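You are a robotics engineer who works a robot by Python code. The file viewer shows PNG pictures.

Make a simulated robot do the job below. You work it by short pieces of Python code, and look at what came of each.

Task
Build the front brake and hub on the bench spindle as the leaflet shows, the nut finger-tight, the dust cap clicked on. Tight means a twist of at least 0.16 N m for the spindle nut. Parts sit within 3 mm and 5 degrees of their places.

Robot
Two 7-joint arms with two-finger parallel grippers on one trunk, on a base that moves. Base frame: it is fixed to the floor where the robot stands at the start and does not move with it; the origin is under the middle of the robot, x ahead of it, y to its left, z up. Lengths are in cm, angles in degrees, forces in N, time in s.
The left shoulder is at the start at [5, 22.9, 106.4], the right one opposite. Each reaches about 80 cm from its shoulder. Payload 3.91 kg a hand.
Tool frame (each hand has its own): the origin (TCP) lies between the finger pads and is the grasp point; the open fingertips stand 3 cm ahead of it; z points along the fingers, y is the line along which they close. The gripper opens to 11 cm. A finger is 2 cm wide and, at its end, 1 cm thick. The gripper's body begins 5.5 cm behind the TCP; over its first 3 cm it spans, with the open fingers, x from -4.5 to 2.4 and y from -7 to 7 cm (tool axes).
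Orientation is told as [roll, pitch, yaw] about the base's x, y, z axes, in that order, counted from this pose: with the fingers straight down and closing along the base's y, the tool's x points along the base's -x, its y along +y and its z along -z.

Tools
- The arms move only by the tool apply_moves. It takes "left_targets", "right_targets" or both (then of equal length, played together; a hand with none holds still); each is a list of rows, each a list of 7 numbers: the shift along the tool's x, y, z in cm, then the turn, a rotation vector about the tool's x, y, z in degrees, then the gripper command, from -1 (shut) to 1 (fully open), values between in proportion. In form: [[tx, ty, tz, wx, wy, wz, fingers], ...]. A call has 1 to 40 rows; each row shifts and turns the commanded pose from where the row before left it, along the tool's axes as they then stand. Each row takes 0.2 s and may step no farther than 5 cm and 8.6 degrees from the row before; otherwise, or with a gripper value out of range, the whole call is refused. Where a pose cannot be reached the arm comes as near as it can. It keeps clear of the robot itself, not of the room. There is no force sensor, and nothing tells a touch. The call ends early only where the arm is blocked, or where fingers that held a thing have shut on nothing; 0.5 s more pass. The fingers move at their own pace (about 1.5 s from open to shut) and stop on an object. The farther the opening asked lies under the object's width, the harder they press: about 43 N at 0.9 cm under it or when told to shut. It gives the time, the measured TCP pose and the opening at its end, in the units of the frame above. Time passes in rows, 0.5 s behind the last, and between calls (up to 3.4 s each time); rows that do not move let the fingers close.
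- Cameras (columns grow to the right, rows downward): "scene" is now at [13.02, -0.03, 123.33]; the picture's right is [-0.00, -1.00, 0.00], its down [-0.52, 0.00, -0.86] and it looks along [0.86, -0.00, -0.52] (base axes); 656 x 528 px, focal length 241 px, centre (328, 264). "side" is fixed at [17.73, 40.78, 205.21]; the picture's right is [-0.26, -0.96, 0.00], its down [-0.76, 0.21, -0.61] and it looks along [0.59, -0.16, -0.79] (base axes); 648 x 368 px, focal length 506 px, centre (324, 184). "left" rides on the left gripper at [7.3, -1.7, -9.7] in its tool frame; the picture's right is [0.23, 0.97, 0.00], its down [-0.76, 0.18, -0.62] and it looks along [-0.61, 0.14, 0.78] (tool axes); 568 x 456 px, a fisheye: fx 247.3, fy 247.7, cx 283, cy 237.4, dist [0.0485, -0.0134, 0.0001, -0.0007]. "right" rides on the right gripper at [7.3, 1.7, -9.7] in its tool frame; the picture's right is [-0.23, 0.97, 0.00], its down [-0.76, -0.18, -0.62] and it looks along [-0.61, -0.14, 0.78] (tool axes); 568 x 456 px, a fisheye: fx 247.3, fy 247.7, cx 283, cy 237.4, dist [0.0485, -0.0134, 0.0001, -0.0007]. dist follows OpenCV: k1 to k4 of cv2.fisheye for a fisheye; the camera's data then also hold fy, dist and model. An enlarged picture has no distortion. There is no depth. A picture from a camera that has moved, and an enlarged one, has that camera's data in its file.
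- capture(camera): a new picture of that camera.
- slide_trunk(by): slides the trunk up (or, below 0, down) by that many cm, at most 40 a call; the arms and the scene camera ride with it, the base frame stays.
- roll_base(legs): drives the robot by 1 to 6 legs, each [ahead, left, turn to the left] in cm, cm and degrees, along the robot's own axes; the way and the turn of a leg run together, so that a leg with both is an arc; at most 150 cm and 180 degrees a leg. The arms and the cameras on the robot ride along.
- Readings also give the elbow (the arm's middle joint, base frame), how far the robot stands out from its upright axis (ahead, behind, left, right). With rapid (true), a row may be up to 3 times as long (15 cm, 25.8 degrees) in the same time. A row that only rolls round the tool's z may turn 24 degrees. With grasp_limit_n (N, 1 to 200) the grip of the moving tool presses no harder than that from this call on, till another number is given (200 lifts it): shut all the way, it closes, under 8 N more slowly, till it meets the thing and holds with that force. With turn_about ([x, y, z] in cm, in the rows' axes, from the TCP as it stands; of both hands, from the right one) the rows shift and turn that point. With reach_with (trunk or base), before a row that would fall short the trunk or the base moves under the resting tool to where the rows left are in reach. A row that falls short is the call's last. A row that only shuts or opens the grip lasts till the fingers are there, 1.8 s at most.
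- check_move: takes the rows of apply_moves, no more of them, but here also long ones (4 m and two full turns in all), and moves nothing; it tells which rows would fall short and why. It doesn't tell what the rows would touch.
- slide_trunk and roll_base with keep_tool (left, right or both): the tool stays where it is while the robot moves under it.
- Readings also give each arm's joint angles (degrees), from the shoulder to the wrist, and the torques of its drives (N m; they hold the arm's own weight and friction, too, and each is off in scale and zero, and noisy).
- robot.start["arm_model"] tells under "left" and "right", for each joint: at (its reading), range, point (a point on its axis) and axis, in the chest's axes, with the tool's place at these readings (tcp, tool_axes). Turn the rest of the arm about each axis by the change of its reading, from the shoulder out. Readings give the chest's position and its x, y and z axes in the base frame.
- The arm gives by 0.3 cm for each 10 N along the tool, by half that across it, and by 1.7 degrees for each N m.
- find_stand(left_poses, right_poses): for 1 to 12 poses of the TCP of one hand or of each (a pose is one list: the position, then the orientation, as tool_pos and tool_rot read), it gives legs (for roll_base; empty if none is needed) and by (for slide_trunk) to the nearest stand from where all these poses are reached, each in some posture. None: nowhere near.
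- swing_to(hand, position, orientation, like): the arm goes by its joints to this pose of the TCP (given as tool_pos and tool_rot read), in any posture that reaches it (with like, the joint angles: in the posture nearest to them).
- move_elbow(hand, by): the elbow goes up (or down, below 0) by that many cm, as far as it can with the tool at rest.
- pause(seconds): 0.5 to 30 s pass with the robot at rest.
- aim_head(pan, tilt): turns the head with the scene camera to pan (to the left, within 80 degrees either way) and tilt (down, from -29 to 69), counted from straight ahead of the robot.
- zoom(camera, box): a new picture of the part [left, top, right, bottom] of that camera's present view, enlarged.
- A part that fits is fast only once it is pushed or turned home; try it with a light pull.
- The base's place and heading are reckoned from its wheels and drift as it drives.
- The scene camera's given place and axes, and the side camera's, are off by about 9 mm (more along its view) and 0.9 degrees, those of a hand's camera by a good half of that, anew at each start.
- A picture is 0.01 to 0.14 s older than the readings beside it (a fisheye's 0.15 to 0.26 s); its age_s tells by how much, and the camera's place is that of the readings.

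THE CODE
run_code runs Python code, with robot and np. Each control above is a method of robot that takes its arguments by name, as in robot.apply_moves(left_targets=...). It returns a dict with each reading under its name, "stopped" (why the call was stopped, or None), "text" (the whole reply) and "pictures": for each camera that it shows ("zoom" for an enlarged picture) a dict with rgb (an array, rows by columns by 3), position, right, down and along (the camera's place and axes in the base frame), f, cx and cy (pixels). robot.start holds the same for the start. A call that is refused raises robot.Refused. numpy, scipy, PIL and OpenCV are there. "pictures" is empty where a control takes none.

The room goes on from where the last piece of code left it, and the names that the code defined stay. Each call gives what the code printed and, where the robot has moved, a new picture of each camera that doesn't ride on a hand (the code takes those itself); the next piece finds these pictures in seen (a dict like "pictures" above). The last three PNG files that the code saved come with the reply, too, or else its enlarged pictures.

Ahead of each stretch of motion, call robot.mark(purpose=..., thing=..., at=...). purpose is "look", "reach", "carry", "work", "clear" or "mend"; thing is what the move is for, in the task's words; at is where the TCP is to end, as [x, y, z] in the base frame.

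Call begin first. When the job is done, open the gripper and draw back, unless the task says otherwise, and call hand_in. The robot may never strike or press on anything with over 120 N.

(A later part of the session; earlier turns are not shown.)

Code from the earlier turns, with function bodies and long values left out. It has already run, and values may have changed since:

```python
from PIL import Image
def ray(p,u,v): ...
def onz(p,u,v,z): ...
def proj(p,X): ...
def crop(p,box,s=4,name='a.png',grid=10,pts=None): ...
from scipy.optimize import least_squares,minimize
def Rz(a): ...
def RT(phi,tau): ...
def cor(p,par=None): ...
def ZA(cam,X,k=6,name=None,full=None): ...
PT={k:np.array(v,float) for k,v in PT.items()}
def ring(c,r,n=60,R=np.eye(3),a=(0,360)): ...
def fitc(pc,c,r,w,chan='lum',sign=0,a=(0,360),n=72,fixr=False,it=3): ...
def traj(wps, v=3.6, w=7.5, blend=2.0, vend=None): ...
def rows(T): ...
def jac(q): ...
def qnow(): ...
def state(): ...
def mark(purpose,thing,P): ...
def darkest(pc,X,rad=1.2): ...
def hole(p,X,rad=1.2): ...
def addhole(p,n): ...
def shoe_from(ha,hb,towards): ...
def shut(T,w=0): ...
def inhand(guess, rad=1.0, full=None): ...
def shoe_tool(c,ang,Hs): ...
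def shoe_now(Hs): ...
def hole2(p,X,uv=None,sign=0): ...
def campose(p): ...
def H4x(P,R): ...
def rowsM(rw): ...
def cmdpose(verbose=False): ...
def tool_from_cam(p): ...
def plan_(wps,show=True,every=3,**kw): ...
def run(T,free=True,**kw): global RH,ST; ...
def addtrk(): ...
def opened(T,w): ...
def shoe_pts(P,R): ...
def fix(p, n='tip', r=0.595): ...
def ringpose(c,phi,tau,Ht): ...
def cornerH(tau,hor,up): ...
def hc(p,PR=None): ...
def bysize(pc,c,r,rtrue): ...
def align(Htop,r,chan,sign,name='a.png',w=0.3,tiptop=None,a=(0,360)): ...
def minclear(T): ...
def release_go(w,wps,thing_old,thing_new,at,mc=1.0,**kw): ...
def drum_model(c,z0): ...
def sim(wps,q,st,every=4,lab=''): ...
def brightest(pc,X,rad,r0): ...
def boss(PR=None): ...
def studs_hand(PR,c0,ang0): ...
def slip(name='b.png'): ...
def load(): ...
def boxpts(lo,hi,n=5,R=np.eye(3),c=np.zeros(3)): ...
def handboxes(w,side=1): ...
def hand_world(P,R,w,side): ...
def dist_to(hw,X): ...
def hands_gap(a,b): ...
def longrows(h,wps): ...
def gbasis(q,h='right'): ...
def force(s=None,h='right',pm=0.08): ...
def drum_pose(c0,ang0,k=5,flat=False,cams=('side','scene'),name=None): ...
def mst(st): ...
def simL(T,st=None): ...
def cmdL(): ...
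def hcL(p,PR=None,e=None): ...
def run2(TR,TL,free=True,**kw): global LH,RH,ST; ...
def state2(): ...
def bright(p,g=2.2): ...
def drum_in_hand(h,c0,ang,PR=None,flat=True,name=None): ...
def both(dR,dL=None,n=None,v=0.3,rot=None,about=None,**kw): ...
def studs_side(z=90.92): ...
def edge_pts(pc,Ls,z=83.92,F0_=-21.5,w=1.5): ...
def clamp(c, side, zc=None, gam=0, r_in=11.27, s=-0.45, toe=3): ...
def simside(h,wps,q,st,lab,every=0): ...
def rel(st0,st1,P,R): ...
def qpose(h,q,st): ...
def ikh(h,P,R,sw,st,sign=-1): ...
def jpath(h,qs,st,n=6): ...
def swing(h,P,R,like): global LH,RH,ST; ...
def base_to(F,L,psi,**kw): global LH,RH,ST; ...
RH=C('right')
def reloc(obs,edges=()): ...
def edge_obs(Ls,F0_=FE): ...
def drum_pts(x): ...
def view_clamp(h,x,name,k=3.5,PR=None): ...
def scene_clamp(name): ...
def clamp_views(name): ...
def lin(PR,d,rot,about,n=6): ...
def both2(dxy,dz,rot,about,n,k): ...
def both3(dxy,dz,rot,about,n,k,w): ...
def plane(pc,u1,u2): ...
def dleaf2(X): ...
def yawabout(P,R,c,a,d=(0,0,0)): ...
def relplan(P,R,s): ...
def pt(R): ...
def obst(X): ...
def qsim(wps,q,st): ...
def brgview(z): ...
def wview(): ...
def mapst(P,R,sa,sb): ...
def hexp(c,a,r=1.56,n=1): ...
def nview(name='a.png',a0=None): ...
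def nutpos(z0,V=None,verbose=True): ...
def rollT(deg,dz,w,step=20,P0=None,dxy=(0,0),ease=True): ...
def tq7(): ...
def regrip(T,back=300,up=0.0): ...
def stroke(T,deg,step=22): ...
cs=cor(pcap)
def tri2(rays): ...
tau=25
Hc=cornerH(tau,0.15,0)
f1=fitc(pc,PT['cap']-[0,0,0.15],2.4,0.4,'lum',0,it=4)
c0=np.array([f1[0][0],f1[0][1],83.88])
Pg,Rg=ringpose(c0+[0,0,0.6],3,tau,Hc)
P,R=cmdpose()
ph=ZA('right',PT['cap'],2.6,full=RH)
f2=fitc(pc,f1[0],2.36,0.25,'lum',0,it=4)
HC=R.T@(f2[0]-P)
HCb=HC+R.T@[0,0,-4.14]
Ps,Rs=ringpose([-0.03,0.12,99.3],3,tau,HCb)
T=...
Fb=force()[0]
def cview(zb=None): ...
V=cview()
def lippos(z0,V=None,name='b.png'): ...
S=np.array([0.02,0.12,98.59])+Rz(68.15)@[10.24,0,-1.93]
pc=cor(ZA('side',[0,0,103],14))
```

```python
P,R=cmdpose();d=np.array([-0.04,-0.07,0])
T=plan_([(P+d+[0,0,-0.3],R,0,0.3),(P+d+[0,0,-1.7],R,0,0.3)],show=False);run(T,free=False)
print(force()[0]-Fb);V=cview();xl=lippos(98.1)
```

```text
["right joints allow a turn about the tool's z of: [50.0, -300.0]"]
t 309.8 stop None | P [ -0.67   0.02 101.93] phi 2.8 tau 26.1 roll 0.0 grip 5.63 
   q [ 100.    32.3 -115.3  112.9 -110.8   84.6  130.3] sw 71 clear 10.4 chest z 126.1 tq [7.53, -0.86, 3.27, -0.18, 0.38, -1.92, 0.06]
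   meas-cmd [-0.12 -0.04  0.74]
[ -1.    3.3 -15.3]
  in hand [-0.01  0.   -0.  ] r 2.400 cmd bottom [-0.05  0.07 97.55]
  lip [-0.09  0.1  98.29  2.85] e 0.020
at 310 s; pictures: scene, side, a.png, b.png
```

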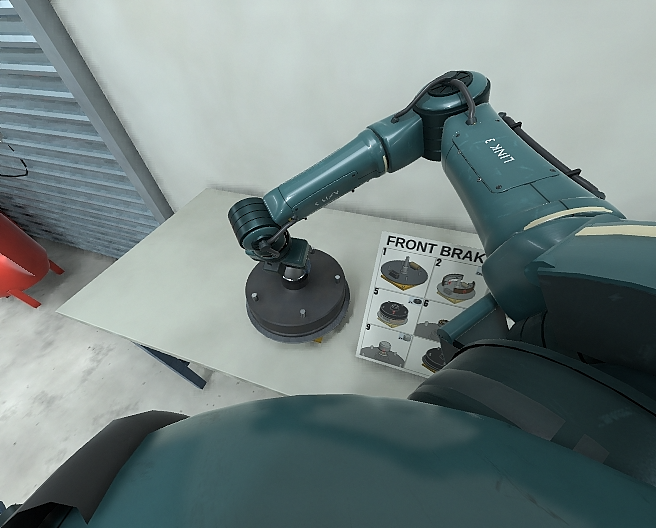

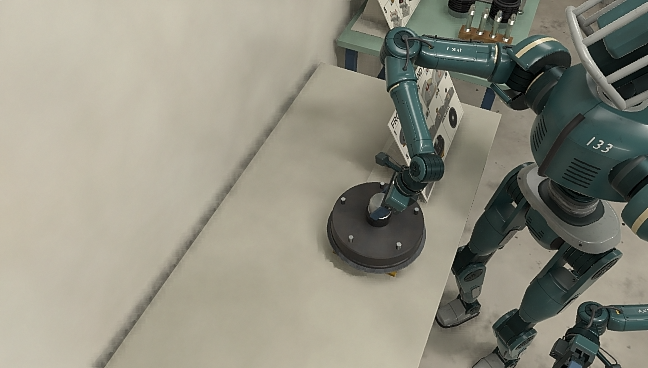

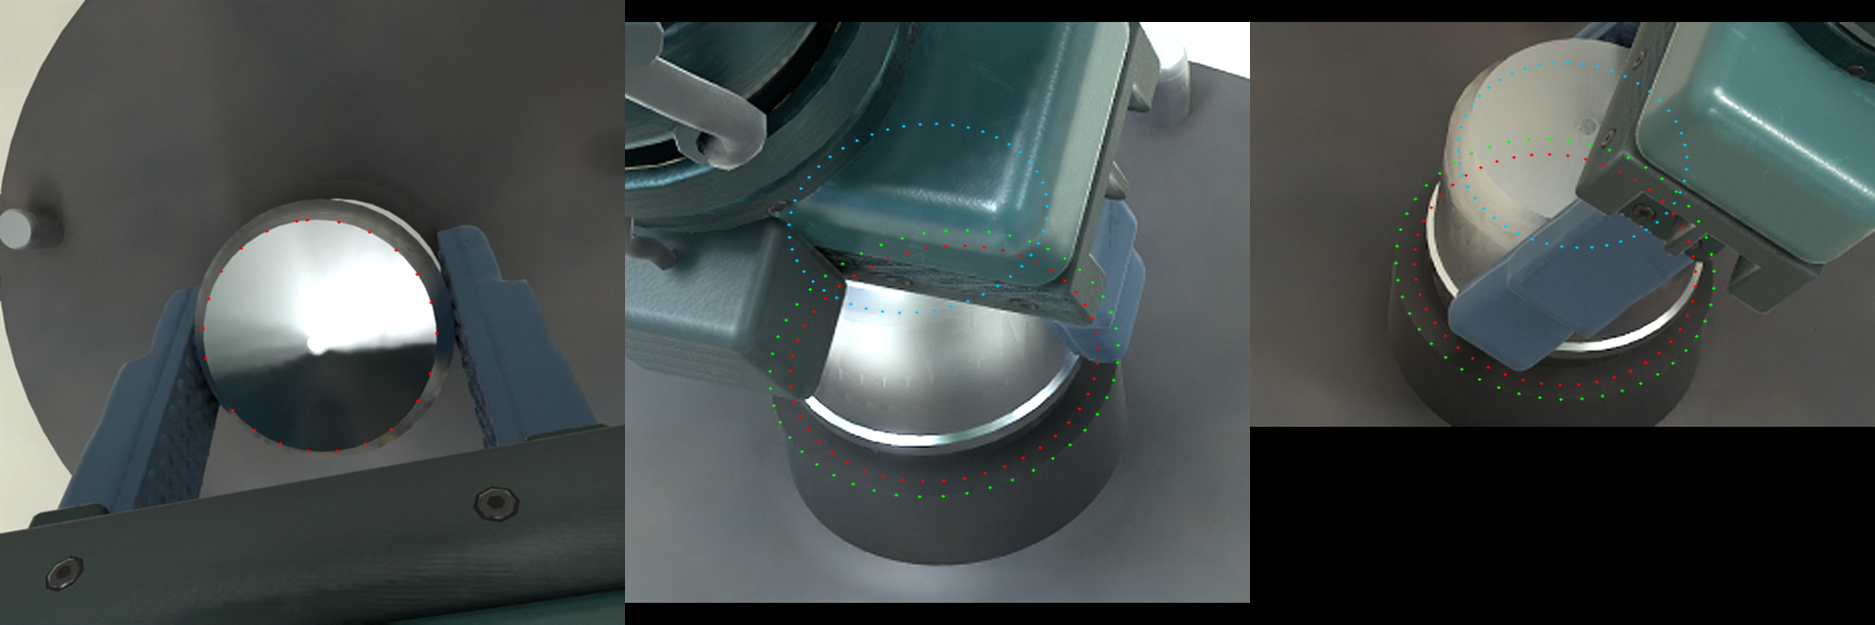

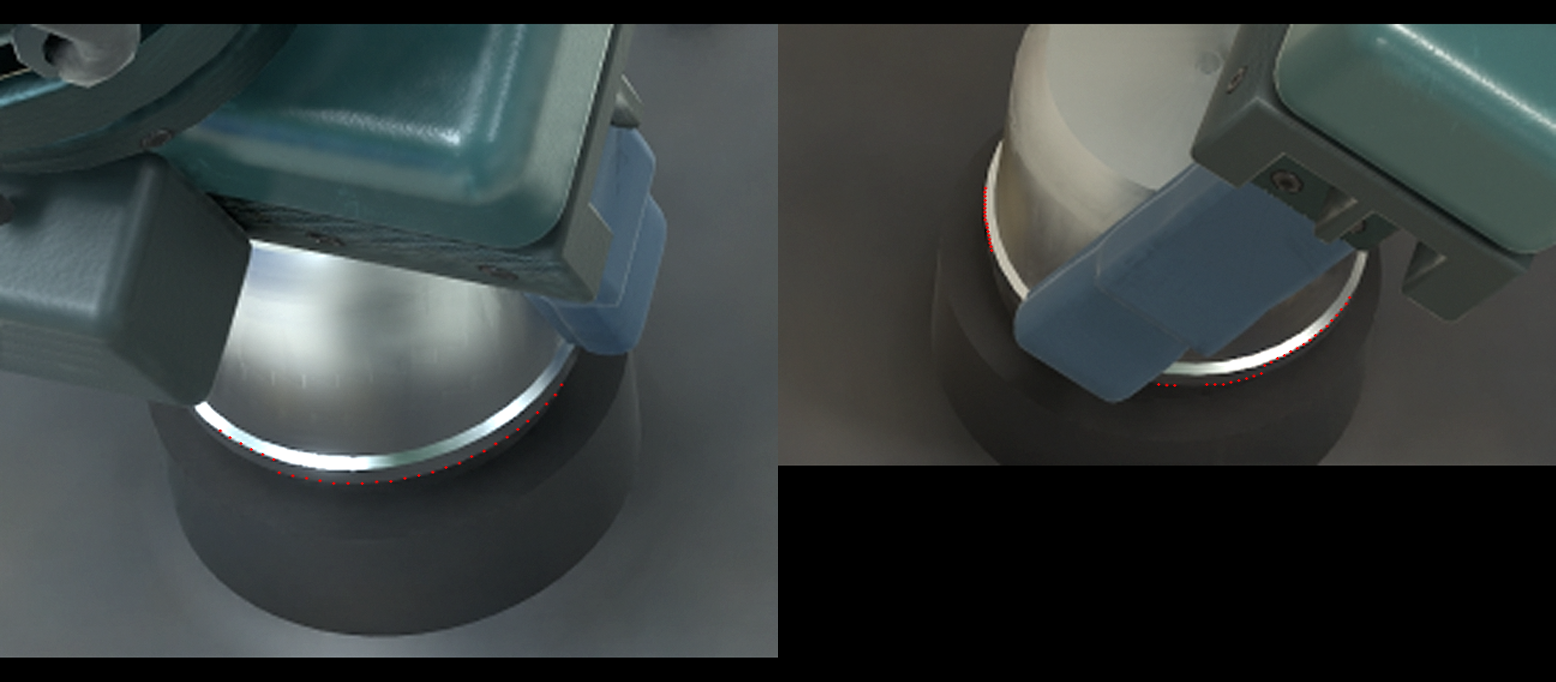

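```python
xl=lippos(98.72)
pc=cor(ZA('side',[0,0,102],14));print(fitc(pc,[-0.1,0.12,xl[2]+3.71],2.38,0.2,'lum',-1,a=(-60,80),fixr=True)[:3])
drum_pose([0,0.12,98.59],68.1)
for cam in('scene','side'):
    pc=cor(ZA(cam,[0,0,98],12));az=np.degrees(np.arctan2(pc['position'][1],pc['position'][0]));print(cam,fitc(pc,PT['drum']-[0,0,1],3.39,0.15,'lum',-1,a=(az-65,az+65),fixr=True)[:3])
```

```text
lip [-0.12  0.1  98.75  2.94] e 0.009
(array([ -0.16,  -0.01, 102.46]), 2.38, 0.004814659599983173)
drum [ 0.03  0.14 98.59 -0.05  0.19 68.27] [('side', 0), ('side', 1), ('side', 2), ('side', 3), ('side', 4), ('scene', 1), ('scene', 2), ('scene', 3)] max res 0.02
scene (array([ 0.02,  0.07, 97.59]), 3.39, 0.020238242107353255)
side (array([ 0.03,  0.16, 97.59]), 3.39, 0.012520922926220202)
at 310 s; pictures: b.png
```

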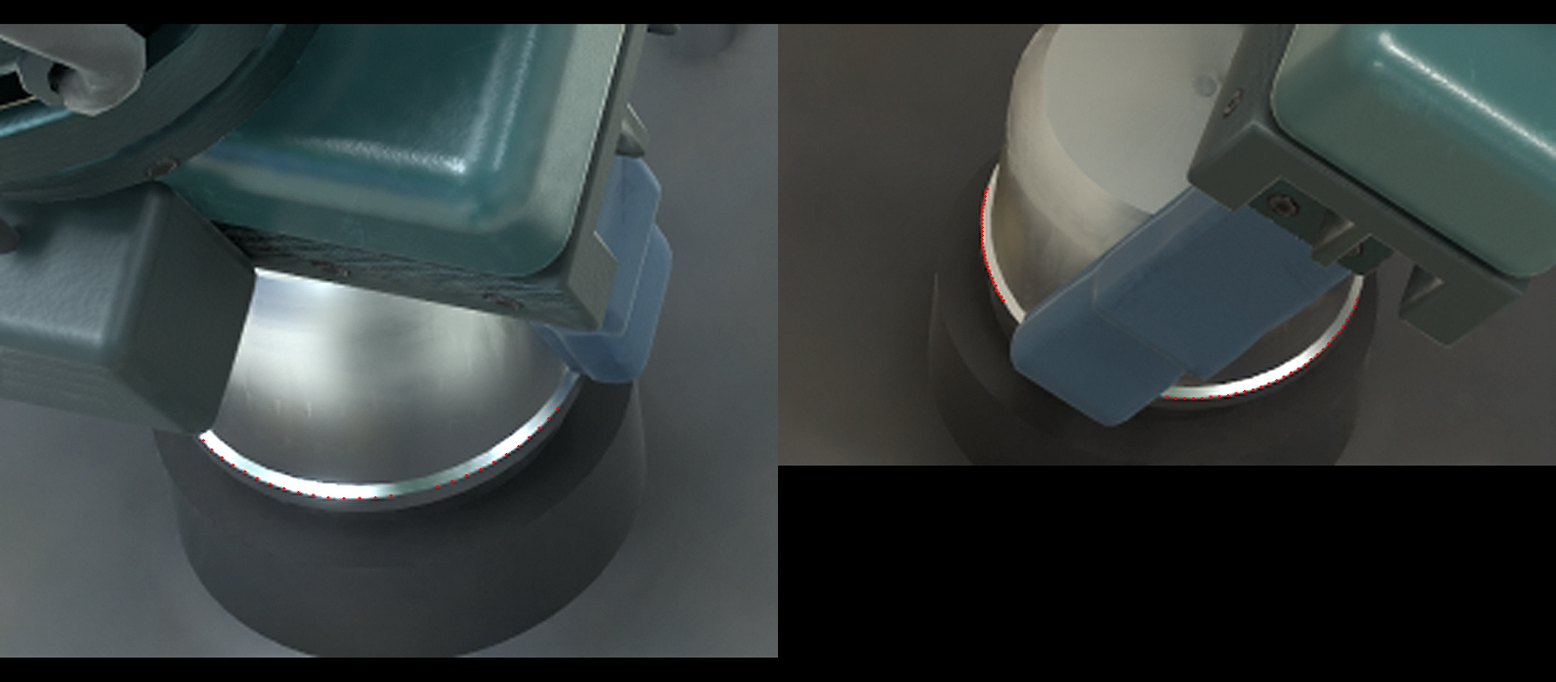

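```python
P,R=cmdpose();mark('work','dust cap',P+[0.13,0,-0.1])
T=plan_([(P+[0.03,0,0.6],R,0,0.35),(P+[0.14,0.02,0.6],R,0,0.08)],show=False,blend=1);run(T,free=False)
print(force()[0]-Fb);xl=lippos(98.68)
```

```text
["right joints allow a turn about the tool's z of: [50.0, -300.0]"]
t 311.3 stop None | P [ -0.49  -0.04 102.07] phi 3.0 tau 24.9 roll 0.0 grip 5.63 
   q [ 100.1   33.3 -115.1  112.9 -110.2   83.8  129.1] sw 72 clear 10.4 chest z 126.3 tq [12.4, -0.85, 6.46, -0.78, -0.84, 0.43, 0.07]
   meas-cmd [-0.04 -0.08  0.09]
[ 0.5 -0.2  0.1]
  lip [ 0.1   0.13 98.66  2.94] e 0.006
at 311 s; pictures: scene, side, b.png
```

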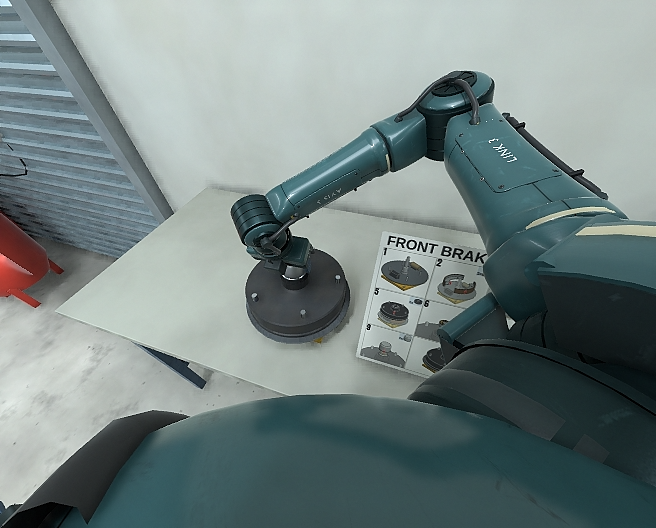

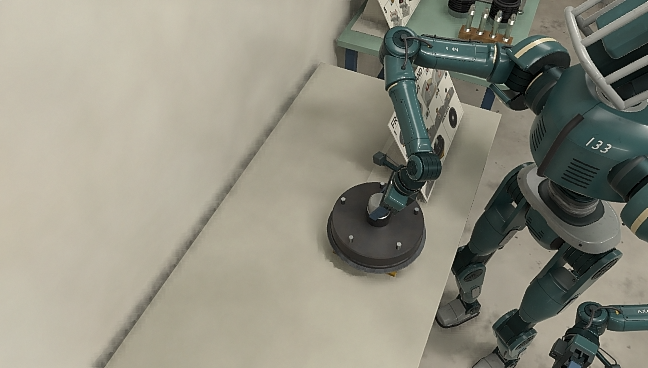

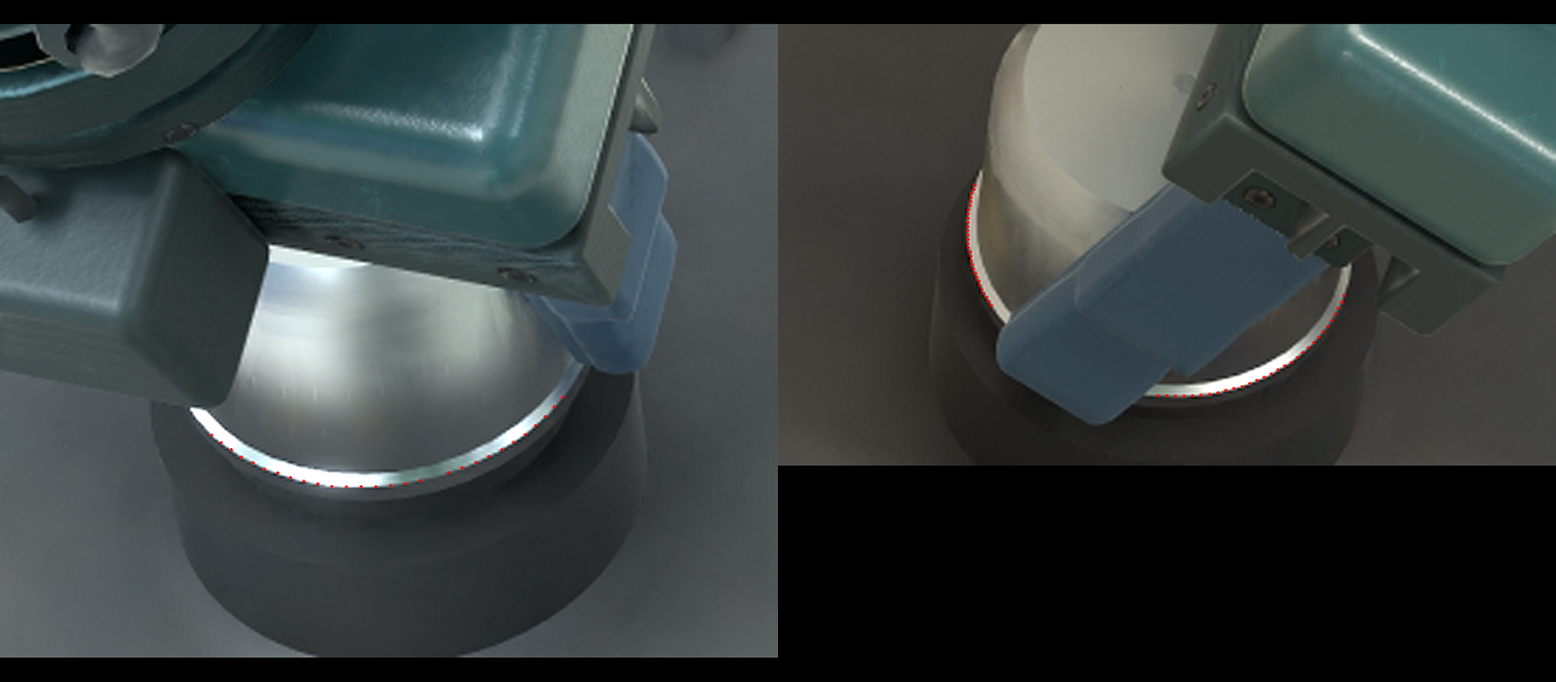

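```python
P,R=cmdpose();mark('work','dust cap',P+[0,0,-0.85])
T=plan_([(P+[-0.02,0,-1.4],R,0,0.25)],show=False);run(T,free=False)
print(force()[0]-Fb);V=cview();xl=lippos(98.0)
```

```text
["right joints allow a turn about the tool's z of: [50.0, -310.0]"]
t 313.1 stop None | P [ -0.47   0.09 101.11] phi 3.1 tau 24.9 roll -0.1 grip 5.63 
   q [  98.8   32.9 -115.4  112.2 -111.2   83.3  129.4] sw 72 clear 9.7 chest z 126.1 tq [7.54, -0.53, 3.44, -0.81, -0.19, -0.71, 0.04]
   meas-cmd [-0.    0.04  0.6 ]
[  1.4   1.8 -13.5]
  in hand [-0.01 -0.   -0.  ] r 2.401 cmd bottom [ 0.07  0.09 96.75]
  lip [ 0.01  0.11 97.86  2.94] e 0.006
at 313 s; pictures: scene, side, a.png, b.png
```

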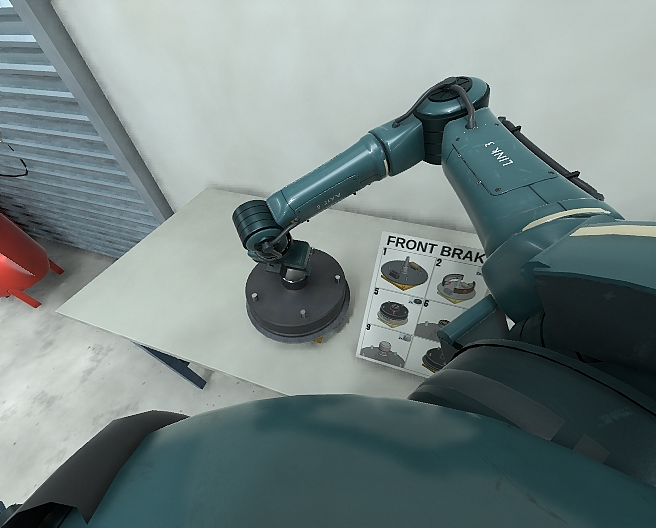

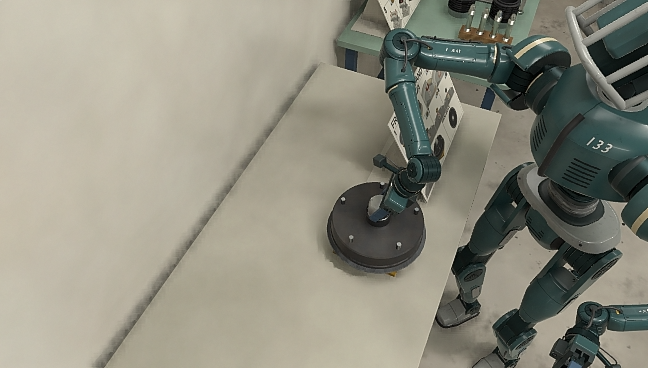

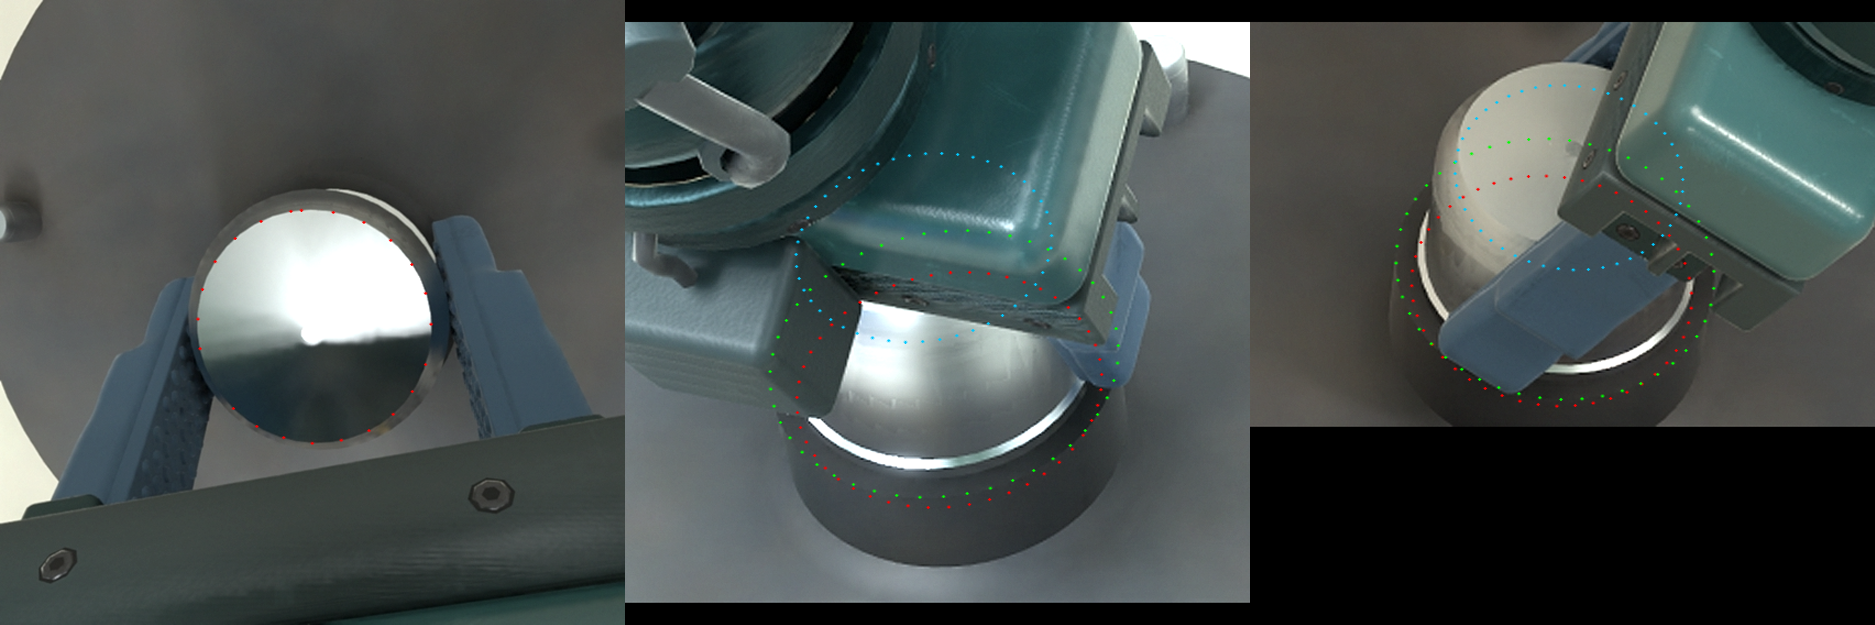

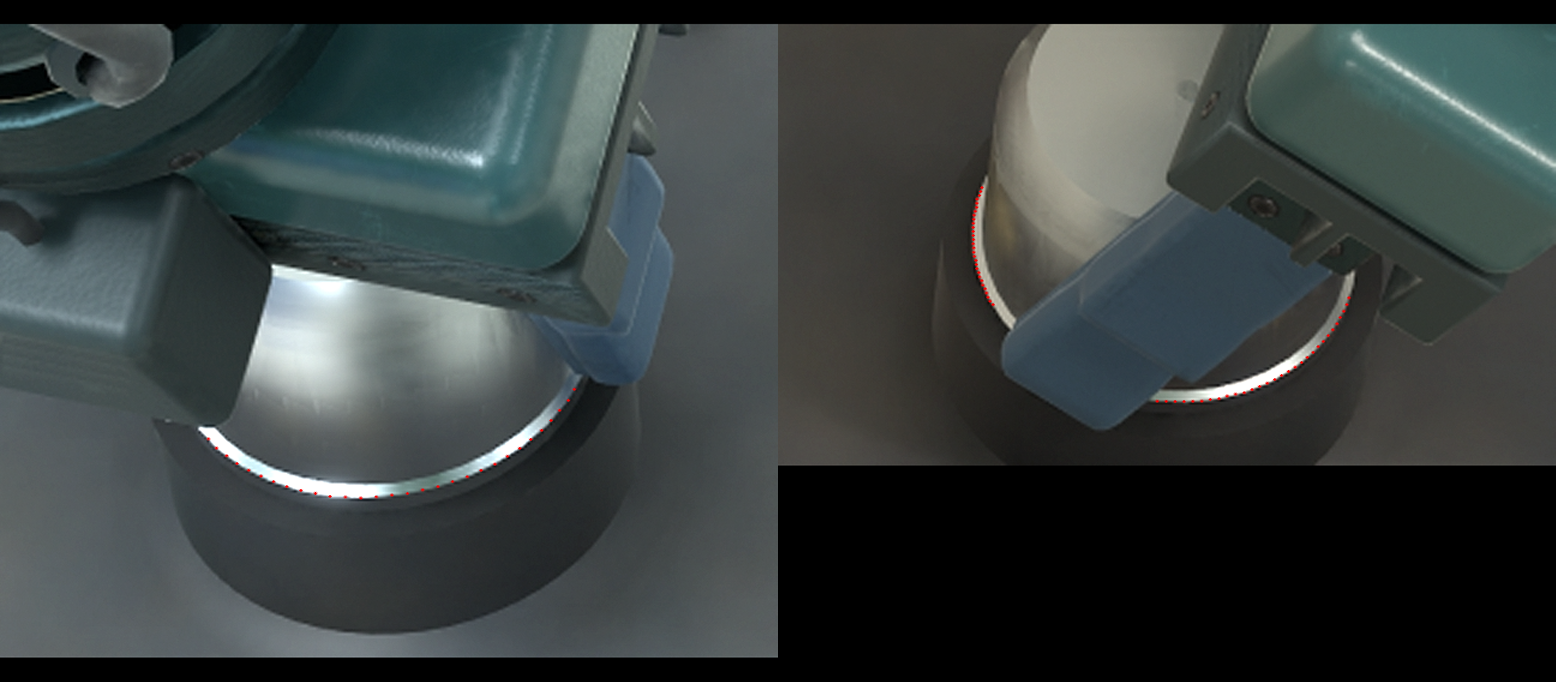

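```python
P,R=cmdpose()
T=plan_([(P+[0,0,-0.55],R,0,0.2)],show=False);run(T,free=False)
print(force()[0]-Fb);V=cview();xl=lippos(97.9)
```

```text
["right joints allow a turn about the tool's z of: [60.0, -310.0]"]
t 314.2 stop None | P [ -0.5    0.11 101.1 ] phi 3.0 tau 25.2 roll 0.0 grip 5.63 
   q [  98.7   32.6 -115.3  111.9 -111.4   83.5  129.5] sw 72 clear 9.7 chest z 126.2 tq [4.14, -2.12, 1.07, -0.49, 0.4, -2.56, 0.17]
   meas-cmd [0.   0.04 1.15]
[ -0.4   6.4 -25.5]
  in hand [-0.  0. -0.] r 2.400 cmd bottom [ 0.07  0.09 96.2 ]
  lip [-0.01  0.12 97.86  2.94] e 0.006
at 314 s; pictures: scene, side, a.png, b.png
```

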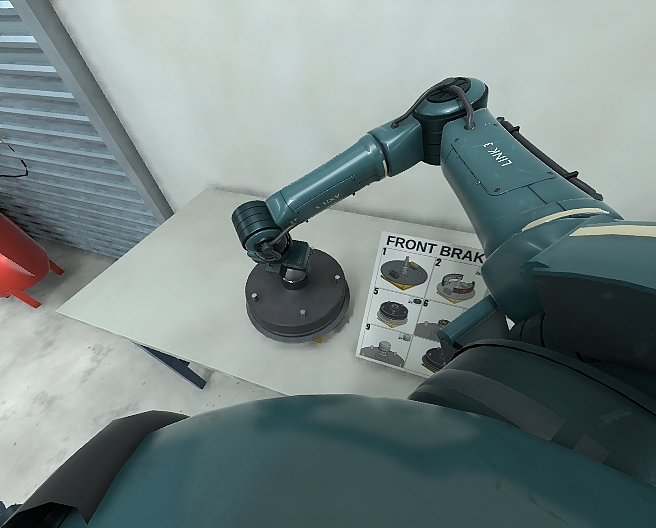

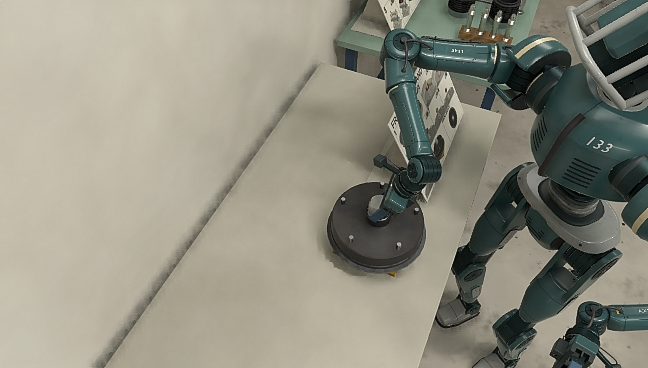

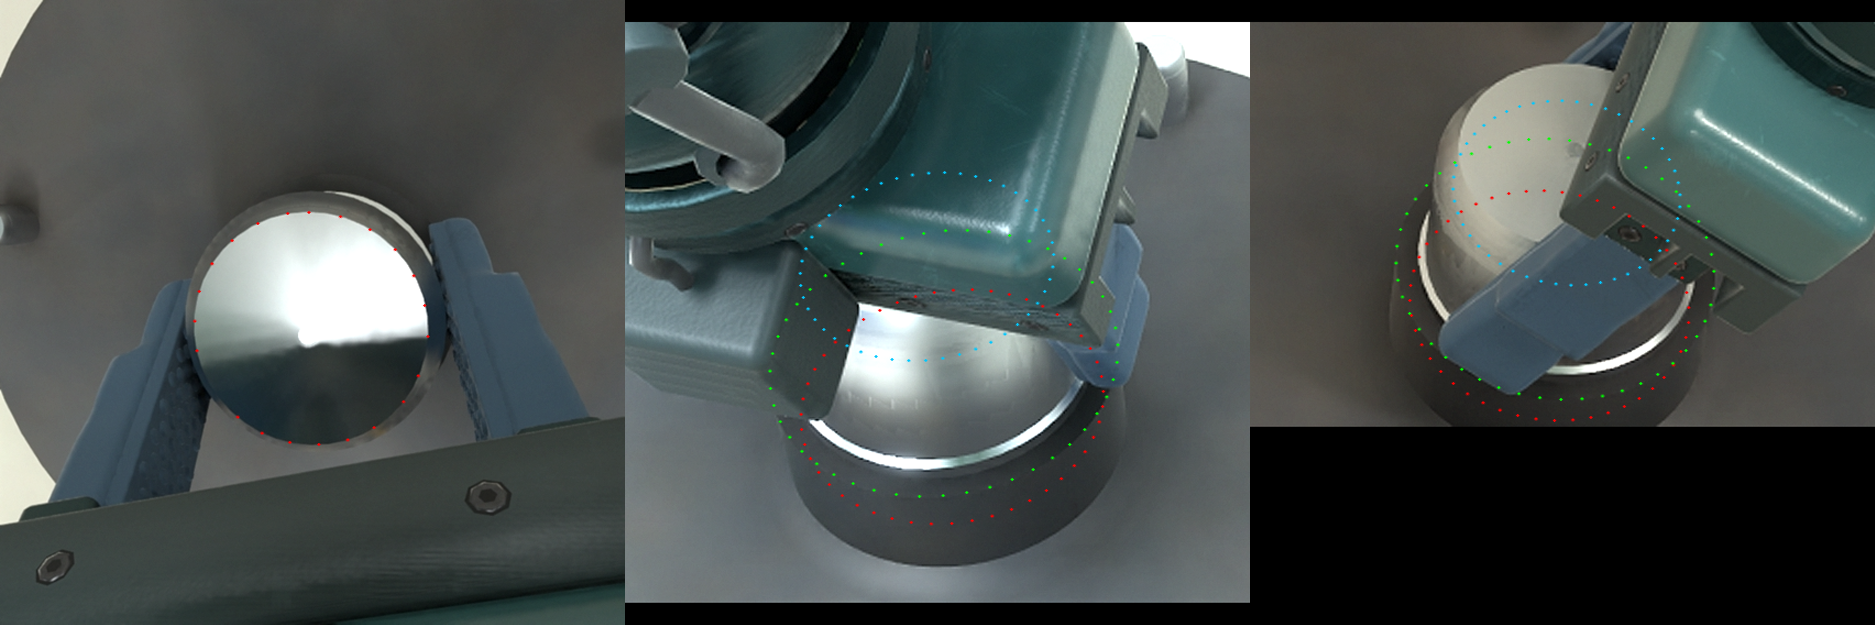

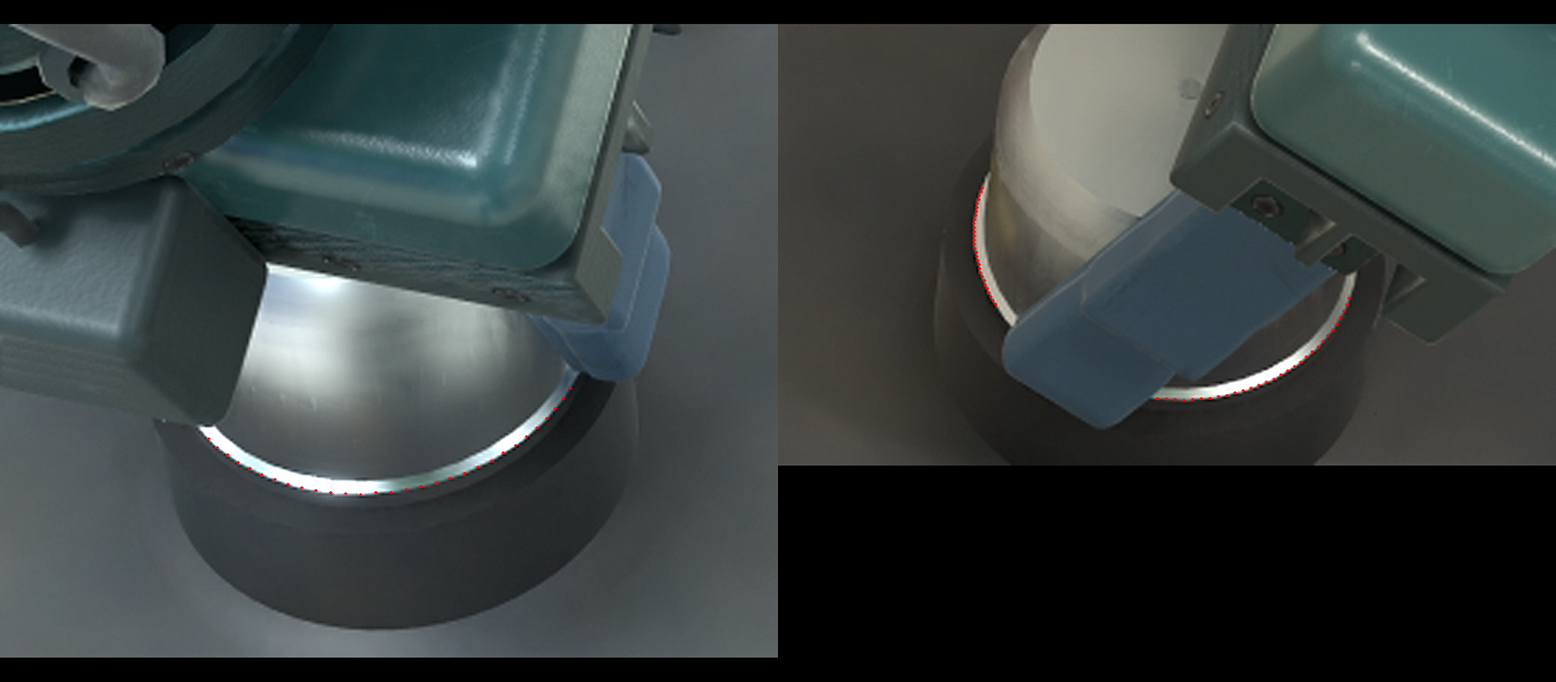

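```python
P,R=cmdpose()
T=plan_([(P+[-0.04,0,1.0],R,0,0.35),(P+[-0.05,0,1.43],R,0,0.15)],show=False);run(T,free=False)
print(force()[0]-Fb);V=cview();xl=lippos(97.95)
```

```text
["right joints allow a turn about the tool's z of: [50.0, -300.0]"]
t 315.9 stop None | P [ -0.45   0.1  101.11] phi 3.0 tau 24.9 roll -0.1 grip 5.63 
   q [  98.8   33.1 -115.2  112.5 -111.3   83.5  129.5] sw 72 clear 9.7 chest z 126.1 tq [15.05, -0.1, 8.41, -0.57, -1.13, 1.35, -0.03]
   meas-cmd [ 0.05  0.06 -0.25]
[ 0.5 -2.7  8.9]
  in hand [ 0. -0.  0.] r 2.401 cmd bottom [ 0.02  0.09 97.63]
  lip [ 0.02  0.13 97.9   2.94] e 0.004
at 316 s; pictures: scene, side, a.png, b.png
```

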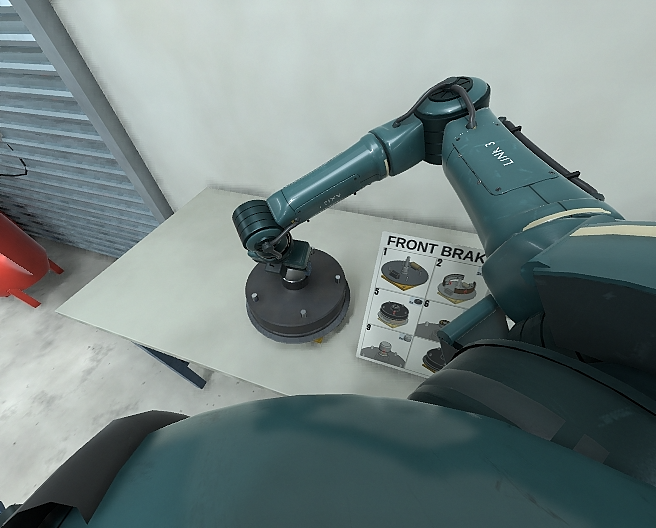

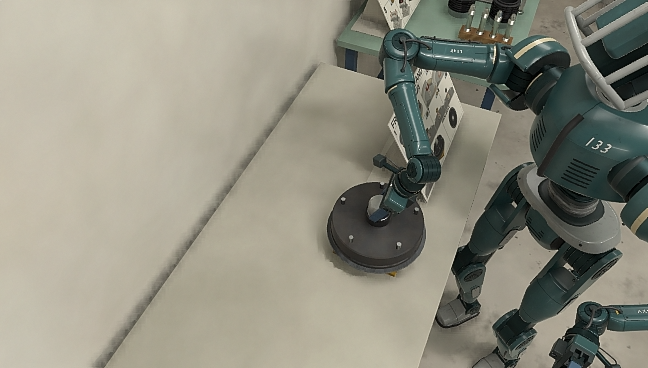

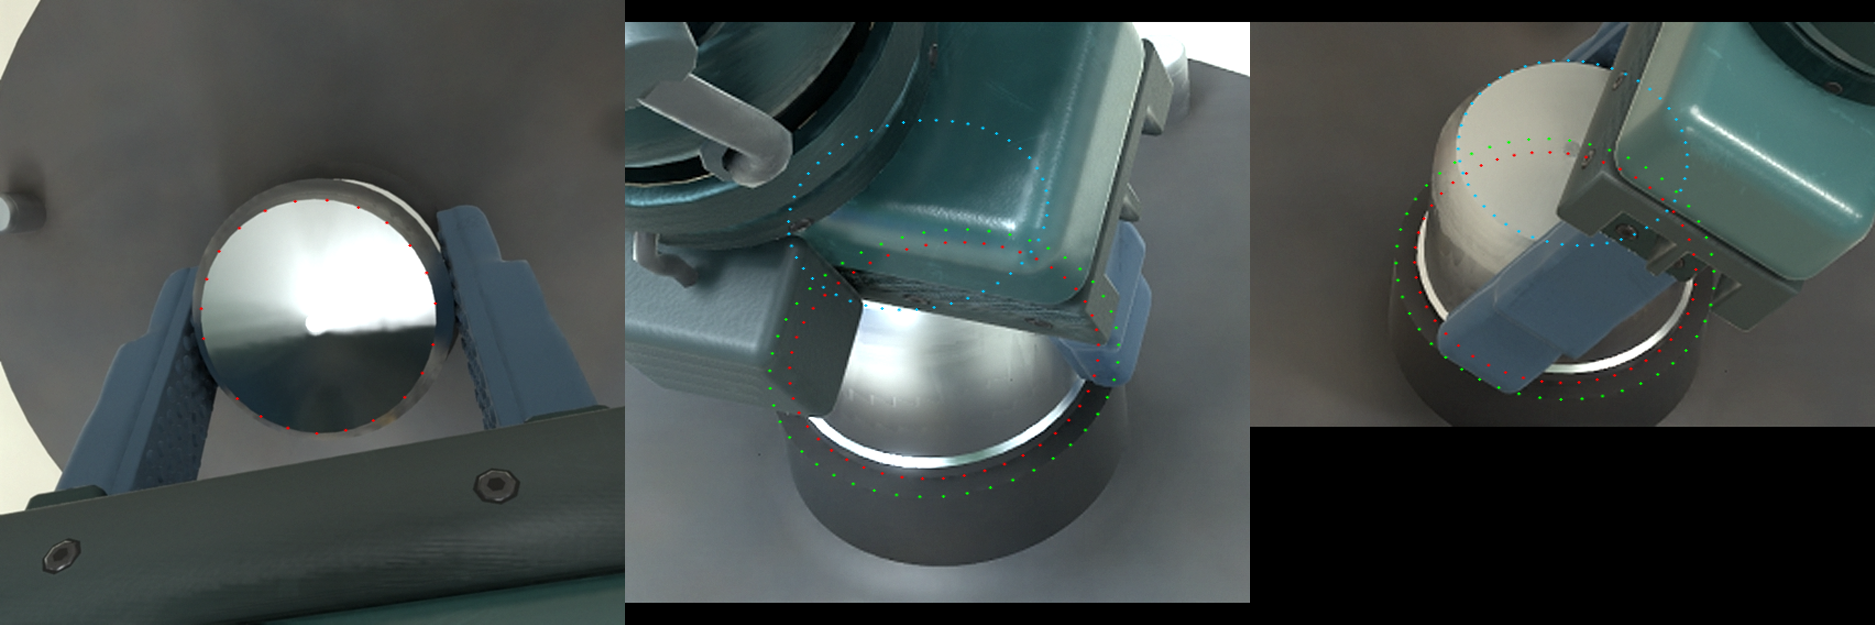

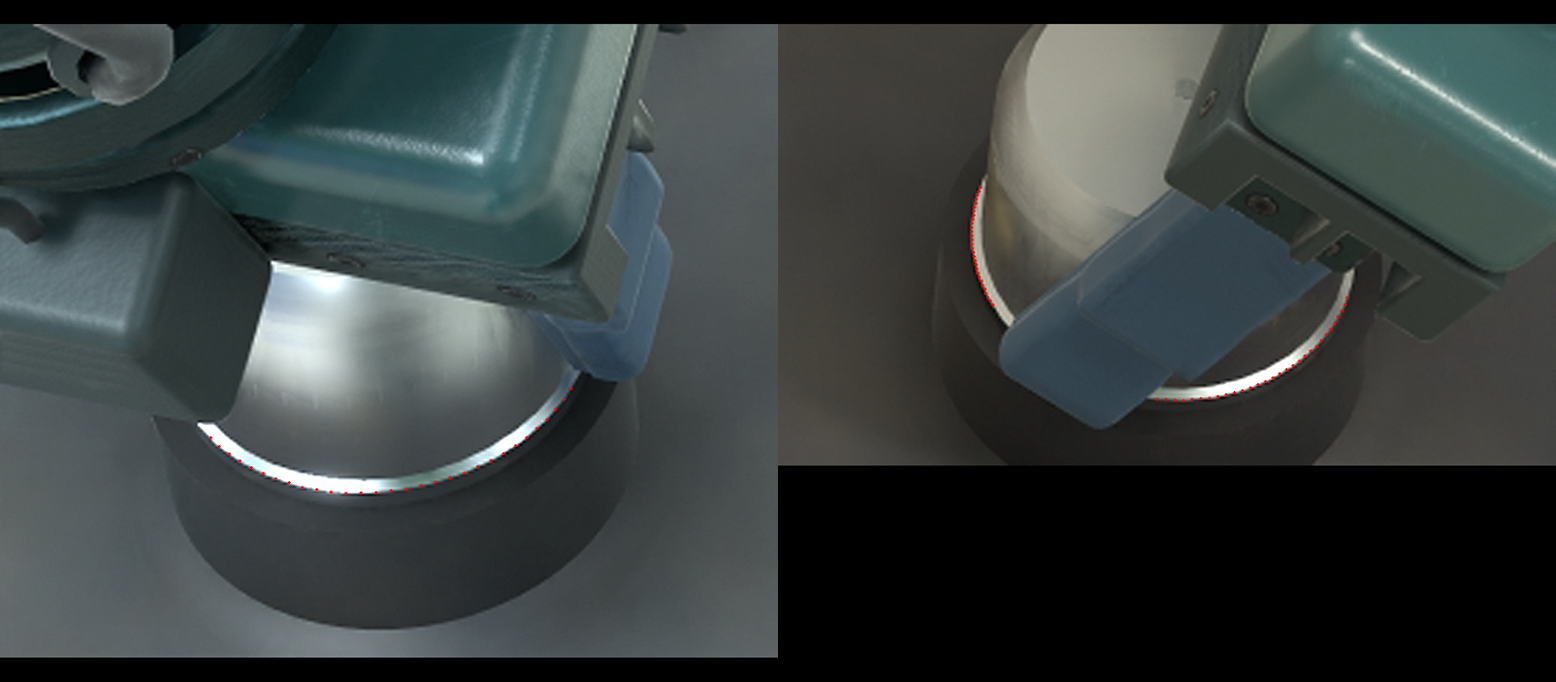

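```python
P,R=cmdpose();Pe=np.array([-9,9,116.]);Re=RT(20,18)
P1=P-[0,0,0.28]
T=[(P,R,0),(P1,R,0),(P1,R,8.2)]+traj([(P1,R,8.2),(P1+[-0.5,0,6],R,9,2.2),(Pe,Re,11)])[1:]
print(minclear(T));txt=robot.check_move(right_targets=rows(T))['text'];print(txt);assert txt.startswith('every row') and minclear(T)[0]>3
mark('clear','dust cap',Pe);run(T)
xl=lippos(97.9);xd=drum_pose([0,0.12,98.59],68.1)
pcs=[cor(ZA(c_,[0,0,101.6],12)) for c_ in('scene','side')];fs=[fitc(p,[0,0.12,101.65],2.38,0.25,'lum',0,it=4) for p in pcs]
print([f_[:3] for f_ in fs],tri2([ray(p,*proj(p,f_[0])[0]) for p,f_ in zip(pcs,fs)]))
Image.fromarray(np.hstack([crop(bright(ZA('scene',[0,0,93],4),1.3),[0,0,656,528],1.2,None,0),crop(bright(ZA('side',[0,0,93],3.2),1.3),[0,-80,648,448],1.2,None,0)])).save('a.png')
```

```text
(np.float64(9.723873058995888), np.float64(0.00031952160650091873))
every row is in reach
["right joints allow a turn about the tool's z of: [60.0, -280.0]"]
t 319.3 stop None | P [ -9.     9.28 116.03] phi 19.8 tau 18.1 roll 0.1 grip 10.84 
   q [110.1  18.2 -99.4  98.5 -88.7  90.3 108.4] sw 74 clear 18.5 chest z 126.2 tq [12.15, 0.25, 6.77, -1.56, -0.64, 0.11, 0.06]
   meas-cmd [-0.04  0.17  0.07]
  lip [ 0.02  0.11 97.86  2.94] e 0.004
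drum [ 0.03  0.12 98.58 -0.22  0.2  68.5 ] [('side', 0), ('side', 1), ('side', 3), ('side', 4), ('scene', 0), ('scene', 1), ('scene', 2), ('scene', 3), ('scene', 4)] max res 0.03
[(array([  0.06,   0.14, 101.65]), np.float64(2.3934769154288507), 0.006142874879579097), (array([  0.01,   0.11, 101.65]), np.float64(2.3951590523481383), 0.004352871859406804)] (array([  0.02,   0.13, 101.68]), [0.01, 0.01])
at 319 s; pictures: scene, side, b.png, a.png
```

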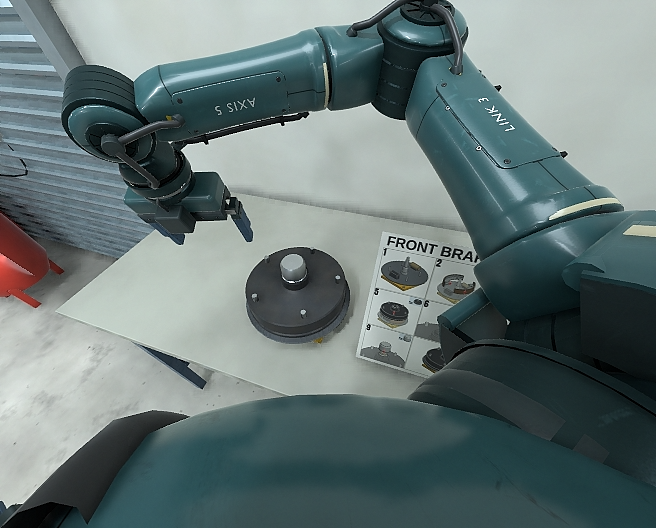

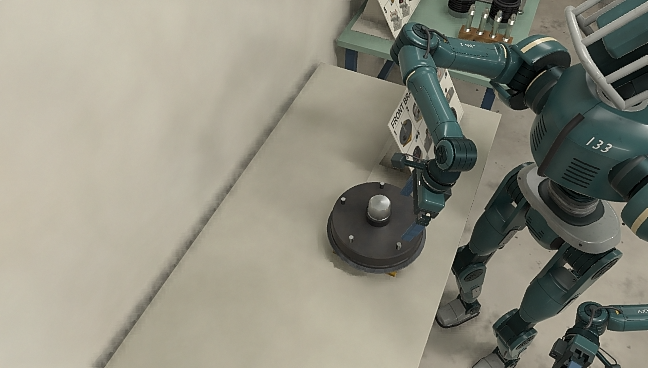

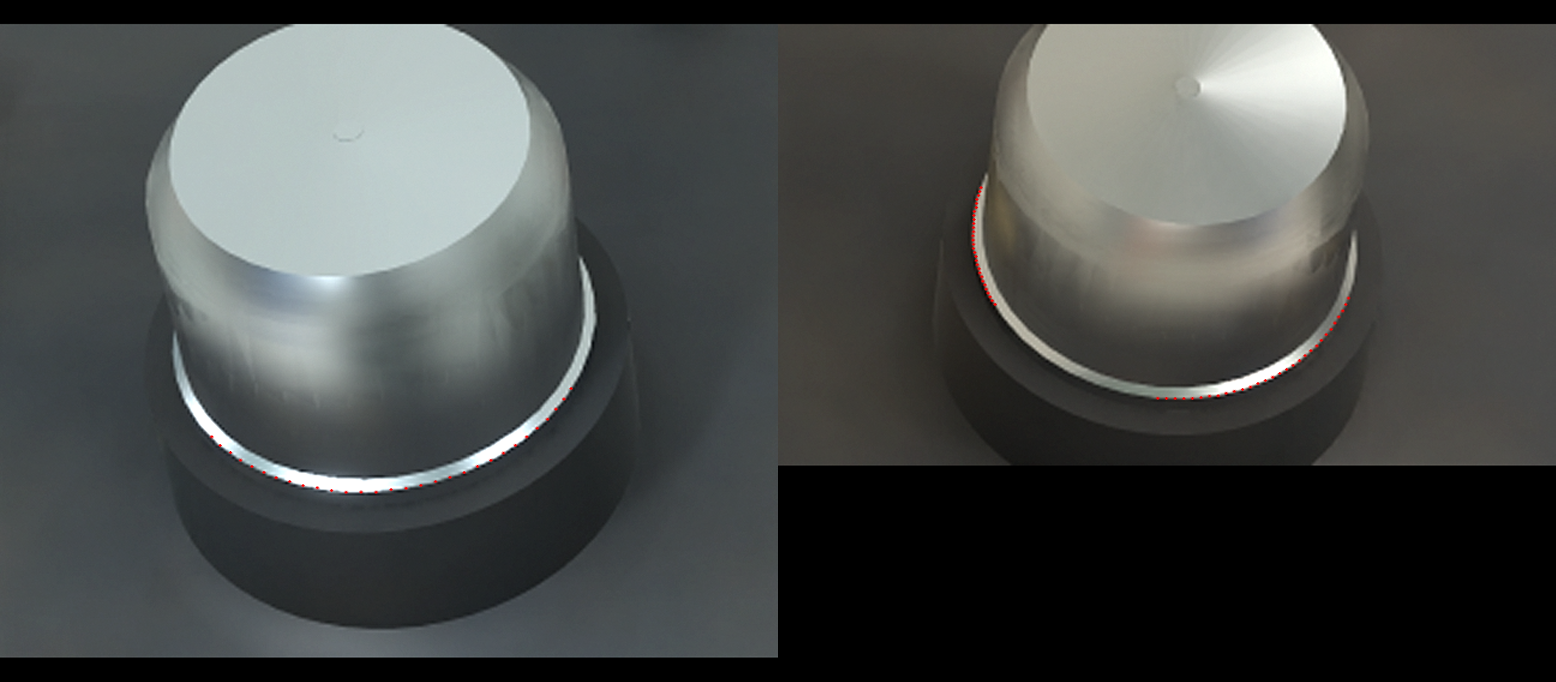

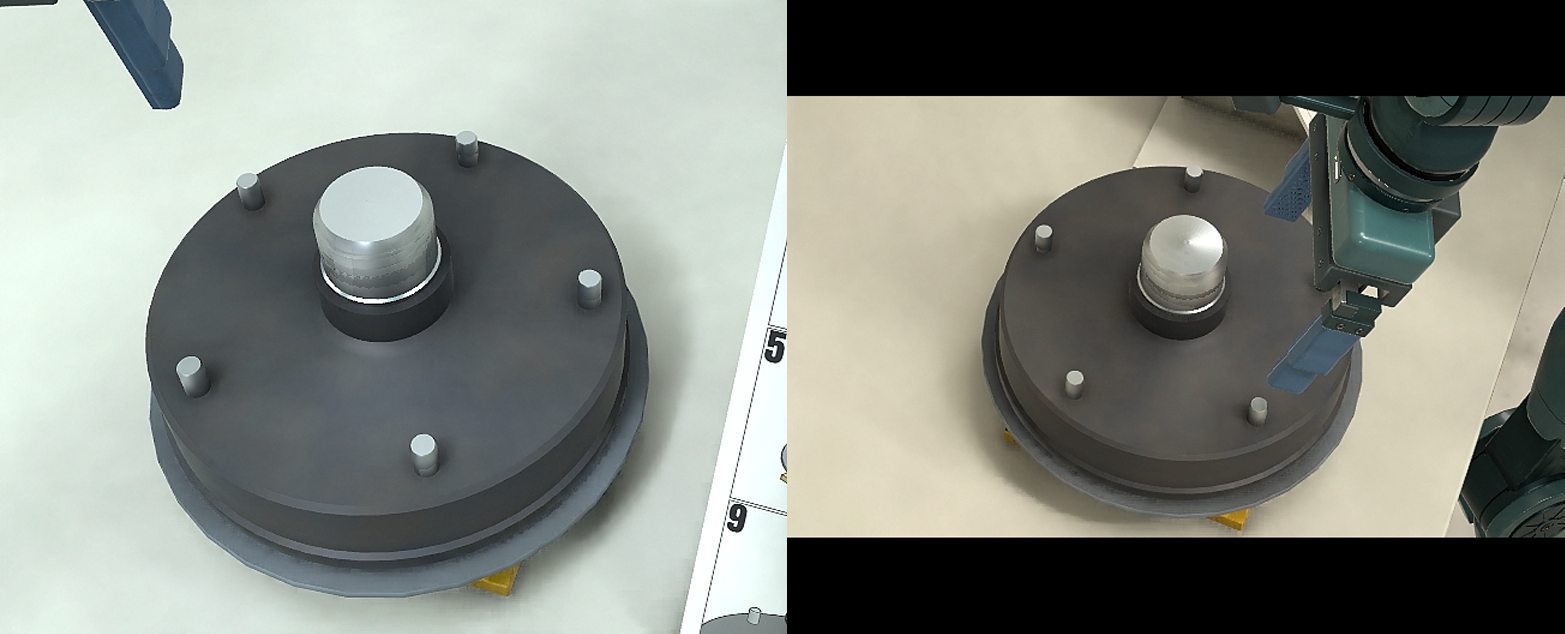

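Request:
hand_in()

```text
Handed in.
```

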